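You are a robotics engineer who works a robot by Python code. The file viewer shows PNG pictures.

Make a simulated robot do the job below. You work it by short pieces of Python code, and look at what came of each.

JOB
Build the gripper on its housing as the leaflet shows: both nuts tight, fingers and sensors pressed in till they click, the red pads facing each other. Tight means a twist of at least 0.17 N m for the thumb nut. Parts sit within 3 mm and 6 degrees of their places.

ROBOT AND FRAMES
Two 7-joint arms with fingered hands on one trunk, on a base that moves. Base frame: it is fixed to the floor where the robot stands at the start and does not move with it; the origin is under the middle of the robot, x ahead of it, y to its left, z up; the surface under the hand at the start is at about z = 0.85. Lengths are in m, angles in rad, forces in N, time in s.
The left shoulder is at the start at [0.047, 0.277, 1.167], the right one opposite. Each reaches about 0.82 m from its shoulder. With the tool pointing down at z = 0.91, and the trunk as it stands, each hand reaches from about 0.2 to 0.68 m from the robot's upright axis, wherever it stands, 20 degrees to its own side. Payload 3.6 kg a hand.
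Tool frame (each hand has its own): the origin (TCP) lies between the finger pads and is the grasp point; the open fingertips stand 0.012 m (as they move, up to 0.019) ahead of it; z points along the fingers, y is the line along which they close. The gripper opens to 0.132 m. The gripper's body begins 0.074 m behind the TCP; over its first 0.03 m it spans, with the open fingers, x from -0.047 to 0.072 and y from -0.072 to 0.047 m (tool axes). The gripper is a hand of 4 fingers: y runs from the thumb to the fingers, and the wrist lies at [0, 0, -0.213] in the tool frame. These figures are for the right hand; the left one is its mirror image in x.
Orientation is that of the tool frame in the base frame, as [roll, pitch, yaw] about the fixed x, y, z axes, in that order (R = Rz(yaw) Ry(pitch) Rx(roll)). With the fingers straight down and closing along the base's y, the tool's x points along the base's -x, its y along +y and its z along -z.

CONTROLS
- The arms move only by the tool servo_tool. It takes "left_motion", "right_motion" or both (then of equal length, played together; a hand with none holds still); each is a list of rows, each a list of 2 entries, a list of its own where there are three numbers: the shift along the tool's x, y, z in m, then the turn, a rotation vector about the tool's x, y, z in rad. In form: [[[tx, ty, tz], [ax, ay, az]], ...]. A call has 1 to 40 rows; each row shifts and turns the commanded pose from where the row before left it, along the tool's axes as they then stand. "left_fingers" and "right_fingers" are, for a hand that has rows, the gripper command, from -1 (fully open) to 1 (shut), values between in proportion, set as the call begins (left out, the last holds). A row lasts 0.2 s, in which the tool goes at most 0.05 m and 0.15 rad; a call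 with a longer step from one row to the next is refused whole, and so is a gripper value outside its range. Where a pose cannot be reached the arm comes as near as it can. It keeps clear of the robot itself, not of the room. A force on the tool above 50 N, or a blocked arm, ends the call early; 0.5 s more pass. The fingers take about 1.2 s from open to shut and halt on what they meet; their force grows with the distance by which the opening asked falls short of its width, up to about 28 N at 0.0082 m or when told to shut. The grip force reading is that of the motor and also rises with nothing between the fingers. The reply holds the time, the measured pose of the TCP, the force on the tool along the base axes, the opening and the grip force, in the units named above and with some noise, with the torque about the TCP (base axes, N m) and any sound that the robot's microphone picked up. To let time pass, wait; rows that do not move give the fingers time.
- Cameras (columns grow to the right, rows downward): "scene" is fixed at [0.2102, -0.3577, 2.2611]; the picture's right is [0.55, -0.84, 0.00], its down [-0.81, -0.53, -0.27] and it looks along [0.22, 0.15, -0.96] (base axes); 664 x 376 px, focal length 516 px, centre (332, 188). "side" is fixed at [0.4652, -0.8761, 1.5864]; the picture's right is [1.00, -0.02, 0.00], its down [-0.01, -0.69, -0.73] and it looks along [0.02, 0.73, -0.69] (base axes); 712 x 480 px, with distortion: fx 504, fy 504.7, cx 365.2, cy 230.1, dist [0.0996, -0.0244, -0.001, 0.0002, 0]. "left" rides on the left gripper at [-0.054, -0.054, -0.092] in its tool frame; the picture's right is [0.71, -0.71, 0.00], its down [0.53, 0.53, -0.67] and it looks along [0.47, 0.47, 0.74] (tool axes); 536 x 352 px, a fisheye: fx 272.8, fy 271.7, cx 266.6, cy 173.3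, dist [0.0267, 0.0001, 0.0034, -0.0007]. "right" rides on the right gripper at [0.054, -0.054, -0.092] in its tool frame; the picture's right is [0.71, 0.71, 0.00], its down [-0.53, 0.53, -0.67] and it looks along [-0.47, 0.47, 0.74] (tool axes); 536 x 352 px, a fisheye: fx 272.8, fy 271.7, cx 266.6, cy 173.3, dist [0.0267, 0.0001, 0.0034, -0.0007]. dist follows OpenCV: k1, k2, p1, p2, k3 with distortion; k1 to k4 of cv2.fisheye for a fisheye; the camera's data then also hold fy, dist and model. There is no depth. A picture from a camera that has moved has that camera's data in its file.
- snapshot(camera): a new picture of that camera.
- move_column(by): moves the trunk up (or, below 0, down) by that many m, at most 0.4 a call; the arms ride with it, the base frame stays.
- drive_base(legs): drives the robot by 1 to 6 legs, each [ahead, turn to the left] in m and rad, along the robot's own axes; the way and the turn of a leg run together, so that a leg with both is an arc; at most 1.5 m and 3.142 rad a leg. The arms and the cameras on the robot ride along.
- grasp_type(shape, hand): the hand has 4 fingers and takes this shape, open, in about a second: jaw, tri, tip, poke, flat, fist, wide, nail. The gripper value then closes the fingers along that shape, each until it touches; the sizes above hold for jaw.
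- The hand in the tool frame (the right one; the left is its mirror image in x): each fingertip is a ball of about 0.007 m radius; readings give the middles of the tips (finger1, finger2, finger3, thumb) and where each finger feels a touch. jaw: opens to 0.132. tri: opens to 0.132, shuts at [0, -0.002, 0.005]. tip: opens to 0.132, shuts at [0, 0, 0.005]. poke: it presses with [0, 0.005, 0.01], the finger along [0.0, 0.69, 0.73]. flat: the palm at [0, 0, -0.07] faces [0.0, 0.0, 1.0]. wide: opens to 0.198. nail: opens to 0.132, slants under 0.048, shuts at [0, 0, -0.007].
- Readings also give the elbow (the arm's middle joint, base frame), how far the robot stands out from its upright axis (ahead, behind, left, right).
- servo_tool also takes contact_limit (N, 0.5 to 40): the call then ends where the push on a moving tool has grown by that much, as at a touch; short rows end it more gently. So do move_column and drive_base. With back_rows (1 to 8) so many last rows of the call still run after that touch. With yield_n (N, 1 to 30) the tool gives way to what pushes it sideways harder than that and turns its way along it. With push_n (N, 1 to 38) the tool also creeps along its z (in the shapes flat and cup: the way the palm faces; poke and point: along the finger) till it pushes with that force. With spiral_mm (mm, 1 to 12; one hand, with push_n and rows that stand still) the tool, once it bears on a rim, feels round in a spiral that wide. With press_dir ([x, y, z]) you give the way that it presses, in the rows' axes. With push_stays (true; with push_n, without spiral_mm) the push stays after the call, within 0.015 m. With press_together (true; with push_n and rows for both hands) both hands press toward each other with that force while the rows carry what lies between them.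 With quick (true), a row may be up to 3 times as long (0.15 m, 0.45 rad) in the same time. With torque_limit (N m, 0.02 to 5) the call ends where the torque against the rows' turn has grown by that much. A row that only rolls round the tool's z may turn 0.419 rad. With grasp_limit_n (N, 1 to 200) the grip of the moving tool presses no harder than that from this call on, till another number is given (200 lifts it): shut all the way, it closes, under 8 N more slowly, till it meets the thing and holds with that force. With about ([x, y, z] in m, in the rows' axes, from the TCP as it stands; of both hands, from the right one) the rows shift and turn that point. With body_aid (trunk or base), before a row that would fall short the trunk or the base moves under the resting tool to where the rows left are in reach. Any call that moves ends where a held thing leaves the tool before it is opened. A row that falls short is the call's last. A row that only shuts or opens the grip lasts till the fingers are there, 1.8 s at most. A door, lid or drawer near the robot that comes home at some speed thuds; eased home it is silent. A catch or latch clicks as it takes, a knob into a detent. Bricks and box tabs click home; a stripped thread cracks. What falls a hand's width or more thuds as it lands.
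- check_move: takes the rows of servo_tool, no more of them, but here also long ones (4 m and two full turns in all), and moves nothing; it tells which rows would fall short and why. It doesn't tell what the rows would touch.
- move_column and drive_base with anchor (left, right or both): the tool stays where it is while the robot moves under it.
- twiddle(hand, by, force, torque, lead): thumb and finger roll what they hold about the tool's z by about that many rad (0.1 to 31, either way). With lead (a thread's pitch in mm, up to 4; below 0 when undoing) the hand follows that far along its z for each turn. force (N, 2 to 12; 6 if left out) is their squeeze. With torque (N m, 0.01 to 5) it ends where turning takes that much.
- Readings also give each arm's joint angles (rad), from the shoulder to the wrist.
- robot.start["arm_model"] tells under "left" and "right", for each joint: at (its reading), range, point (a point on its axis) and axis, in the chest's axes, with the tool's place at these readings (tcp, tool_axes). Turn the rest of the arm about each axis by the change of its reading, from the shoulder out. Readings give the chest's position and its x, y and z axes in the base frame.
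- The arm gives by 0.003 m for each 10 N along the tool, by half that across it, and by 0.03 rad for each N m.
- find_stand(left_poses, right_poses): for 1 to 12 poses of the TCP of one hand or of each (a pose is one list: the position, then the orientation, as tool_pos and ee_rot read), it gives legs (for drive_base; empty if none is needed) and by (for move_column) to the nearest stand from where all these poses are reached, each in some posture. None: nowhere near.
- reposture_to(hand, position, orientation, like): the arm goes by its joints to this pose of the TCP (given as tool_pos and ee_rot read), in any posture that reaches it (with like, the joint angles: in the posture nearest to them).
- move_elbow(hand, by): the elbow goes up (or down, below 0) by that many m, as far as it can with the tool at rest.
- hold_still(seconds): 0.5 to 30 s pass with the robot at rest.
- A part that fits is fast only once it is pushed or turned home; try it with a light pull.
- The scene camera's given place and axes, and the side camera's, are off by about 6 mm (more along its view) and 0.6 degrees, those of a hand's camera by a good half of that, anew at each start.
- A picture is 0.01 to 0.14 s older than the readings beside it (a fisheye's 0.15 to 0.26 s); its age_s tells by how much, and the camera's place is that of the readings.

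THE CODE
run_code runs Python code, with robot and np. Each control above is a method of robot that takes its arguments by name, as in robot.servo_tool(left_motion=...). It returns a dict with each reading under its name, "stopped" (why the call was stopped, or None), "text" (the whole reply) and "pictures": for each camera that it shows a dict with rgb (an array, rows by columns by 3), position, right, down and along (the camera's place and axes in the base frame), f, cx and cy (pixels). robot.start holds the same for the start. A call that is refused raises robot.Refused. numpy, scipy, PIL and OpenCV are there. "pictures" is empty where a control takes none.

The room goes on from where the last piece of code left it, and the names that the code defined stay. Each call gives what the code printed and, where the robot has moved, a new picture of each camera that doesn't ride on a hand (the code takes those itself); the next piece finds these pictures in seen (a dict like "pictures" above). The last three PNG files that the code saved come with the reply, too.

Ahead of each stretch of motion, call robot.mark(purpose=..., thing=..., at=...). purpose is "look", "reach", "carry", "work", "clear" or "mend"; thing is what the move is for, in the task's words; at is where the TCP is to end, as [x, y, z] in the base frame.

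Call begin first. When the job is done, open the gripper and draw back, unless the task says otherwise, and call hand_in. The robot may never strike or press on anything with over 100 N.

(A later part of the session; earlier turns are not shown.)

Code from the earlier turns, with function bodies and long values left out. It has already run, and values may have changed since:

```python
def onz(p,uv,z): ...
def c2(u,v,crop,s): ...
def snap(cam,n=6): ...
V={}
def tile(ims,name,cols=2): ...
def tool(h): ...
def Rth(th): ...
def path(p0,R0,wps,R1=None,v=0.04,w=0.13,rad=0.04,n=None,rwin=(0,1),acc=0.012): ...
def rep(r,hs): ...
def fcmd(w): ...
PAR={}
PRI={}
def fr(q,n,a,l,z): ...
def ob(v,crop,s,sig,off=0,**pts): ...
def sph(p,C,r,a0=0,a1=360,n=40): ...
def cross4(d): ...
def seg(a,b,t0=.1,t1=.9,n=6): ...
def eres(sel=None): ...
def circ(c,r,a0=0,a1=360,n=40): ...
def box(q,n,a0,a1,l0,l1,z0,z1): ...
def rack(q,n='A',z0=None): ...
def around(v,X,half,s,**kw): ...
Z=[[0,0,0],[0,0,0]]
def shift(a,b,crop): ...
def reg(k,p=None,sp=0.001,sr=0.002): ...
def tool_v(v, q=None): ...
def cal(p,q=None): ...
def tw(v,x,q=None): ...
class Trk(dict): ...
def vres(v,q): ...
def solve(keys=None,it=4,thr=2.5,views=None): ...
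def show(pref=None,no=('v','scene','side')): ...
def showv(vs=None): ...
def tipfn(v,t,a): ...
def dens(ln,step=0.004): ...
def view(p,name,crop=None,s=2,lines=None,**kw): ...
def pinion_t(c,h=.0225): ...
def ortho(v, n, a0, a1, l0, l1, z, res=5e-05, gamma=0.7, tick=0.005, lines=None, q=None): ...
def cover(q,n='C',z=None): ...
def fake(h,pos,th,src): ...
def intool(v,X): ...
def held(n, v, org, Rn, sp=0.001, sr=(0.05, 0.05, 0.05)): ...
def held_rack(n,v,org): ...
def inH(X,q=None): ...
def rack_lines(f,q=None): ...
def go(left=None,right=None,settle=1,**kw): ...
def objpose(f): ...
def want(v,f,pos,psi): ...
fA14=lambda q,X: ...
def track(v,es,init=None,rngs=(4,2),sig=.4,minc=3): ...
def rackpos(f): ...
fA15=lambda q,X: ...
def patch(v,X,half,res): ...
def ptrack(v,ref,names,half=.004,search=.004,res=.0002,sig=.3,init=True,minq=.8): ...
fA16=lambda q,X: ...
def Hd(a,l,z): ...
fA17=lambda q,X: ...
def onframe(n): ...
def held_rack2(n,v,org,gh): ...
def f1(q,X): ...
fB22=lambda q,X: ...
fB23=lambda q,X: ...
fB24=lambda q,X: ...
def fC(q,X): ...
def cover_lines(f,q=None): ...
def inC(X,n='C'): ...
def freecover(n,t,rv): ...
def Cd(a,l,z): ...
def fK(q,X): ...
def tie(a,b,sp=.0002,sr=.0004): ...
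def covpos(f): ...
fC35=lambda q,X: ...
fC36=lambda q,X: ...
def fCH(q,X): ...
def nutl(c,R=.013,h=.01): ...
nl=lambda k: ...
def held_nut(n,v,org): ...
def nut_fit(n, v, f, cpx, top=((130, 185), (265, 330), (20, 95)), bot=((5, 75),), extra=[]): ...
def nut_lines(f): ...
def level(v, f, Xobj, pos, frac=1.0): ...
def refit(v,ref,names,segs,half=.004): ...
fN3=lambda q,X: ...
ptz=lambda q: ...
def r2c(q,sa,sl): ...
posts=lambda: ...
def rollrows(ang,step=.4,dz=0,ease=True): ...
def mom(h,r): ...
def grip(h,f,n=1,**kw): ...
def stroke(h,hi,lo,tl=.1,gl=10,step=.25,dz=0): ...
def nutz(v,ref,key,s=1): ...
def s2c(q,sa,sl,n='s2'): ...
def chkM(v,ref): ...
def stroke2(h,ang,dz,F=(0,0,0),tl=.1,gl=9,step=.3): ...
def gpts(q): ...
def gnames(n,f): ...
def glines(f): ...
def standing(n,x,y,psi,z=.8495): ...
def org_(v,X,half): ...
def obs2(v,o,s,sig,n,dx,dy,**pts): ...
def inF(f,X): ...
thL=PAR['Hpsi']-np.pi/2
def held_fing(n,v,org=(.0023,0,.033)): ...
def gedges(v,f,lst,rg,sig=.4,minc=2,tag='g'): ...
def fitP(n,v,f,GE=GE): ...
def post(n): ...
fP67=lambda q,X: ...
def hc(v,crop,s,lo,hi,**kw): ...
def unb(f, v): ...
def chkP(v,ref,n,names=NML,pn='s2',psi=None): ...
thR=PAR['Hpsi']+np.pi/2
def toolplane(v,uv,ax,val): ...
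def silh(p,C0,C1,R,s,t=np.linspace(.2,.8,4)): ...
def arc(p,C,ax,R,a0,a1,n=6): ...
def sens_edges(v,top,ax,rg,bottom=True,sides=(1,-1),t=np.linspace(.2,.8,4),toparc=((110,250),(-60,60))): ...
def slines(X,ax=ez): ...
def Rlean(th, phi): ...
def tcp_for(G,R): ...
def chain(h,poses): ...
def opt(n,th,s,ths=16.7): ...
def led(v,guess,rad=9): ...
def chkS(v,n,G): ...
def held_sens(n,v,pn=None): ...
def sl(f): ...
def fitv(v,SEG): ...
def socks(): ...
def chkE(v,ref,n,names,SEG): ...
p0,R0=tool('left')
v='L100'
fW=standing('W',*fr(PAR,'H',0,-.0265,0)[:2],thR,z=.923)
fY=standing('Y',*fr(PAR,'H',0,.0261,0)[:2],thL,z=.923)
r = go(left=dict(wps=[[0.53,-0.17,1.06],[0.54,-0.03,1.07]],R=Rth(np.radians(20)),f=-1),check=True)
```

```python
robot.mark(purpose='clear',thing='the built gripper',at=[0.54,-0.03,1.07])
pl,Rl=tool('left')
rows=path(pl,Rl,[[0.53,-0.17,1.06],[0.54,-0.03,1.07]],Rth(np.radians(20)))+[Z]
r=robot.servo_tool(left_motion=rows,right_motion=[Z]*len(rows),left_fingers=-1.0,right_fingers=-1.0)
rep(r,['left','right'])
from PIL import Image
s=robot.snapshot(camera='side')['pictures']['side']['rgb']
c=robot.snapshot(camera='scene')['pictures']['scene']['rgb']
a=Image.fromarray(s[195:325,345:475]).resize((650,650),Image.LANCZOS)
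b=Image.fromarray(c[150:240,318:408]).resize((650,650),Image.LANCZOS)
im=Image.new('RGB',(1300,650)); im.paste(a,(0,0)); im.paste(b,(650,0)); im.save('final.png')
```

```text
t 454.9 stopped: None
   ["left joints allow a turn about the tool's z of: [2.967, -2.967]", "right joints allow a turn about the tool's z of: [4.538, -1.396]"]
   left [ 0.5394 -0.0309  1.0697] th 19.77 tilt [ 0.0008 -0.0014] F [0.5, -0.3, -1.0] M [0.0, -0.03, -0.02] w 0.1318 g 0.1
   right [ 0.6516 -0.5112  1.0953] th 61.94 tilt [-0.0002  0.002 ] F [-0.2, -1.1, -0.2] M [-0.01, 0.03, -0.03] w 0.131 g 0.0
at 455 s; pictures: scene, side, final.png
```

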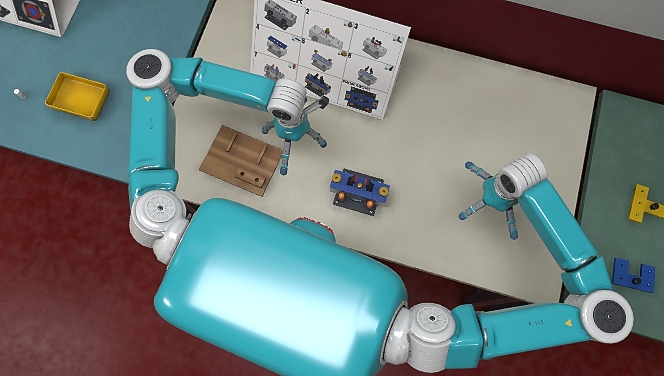

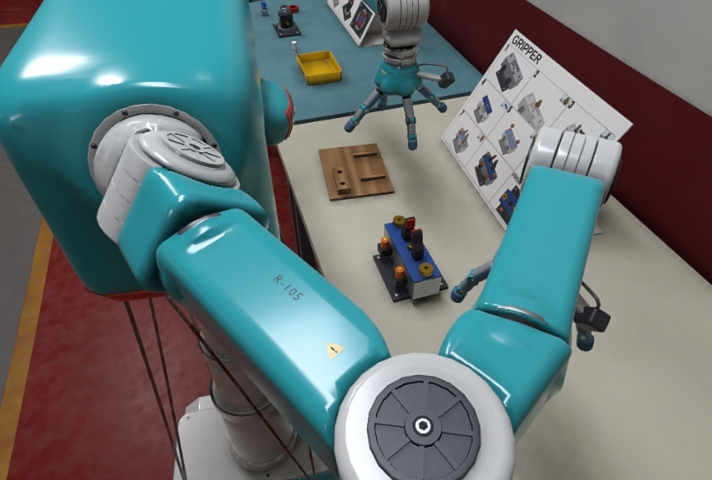

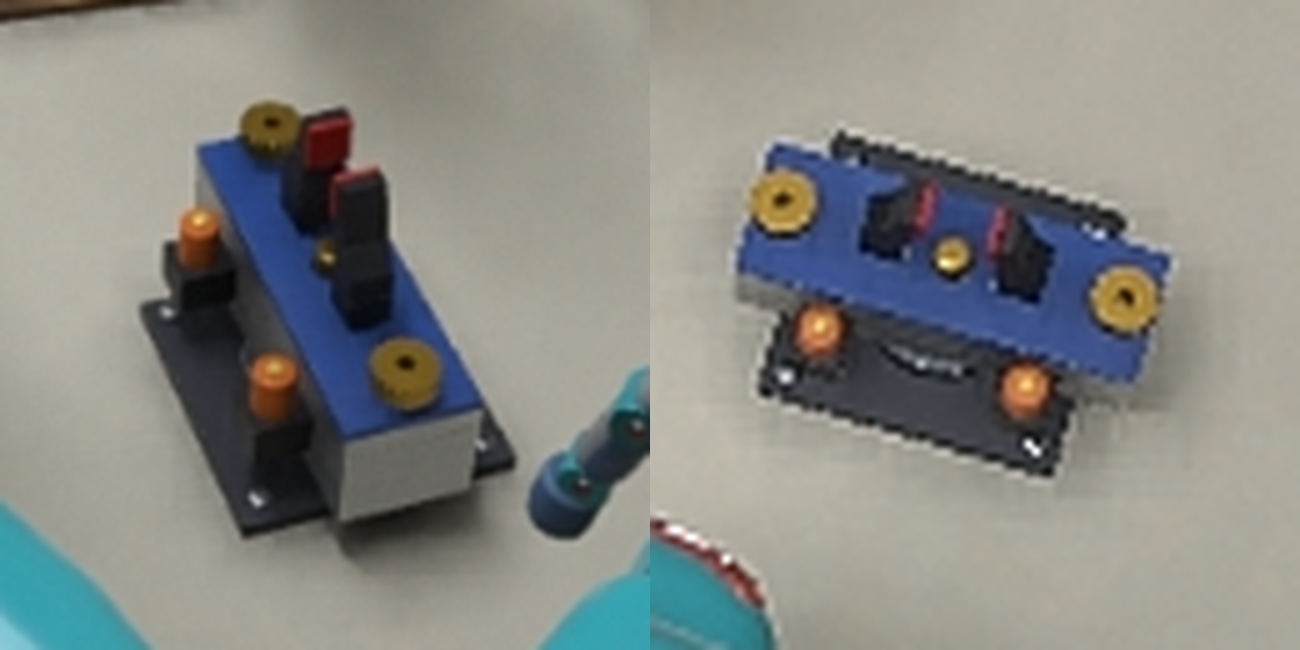

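Request:
hand_in()

```text
Handed in.
```

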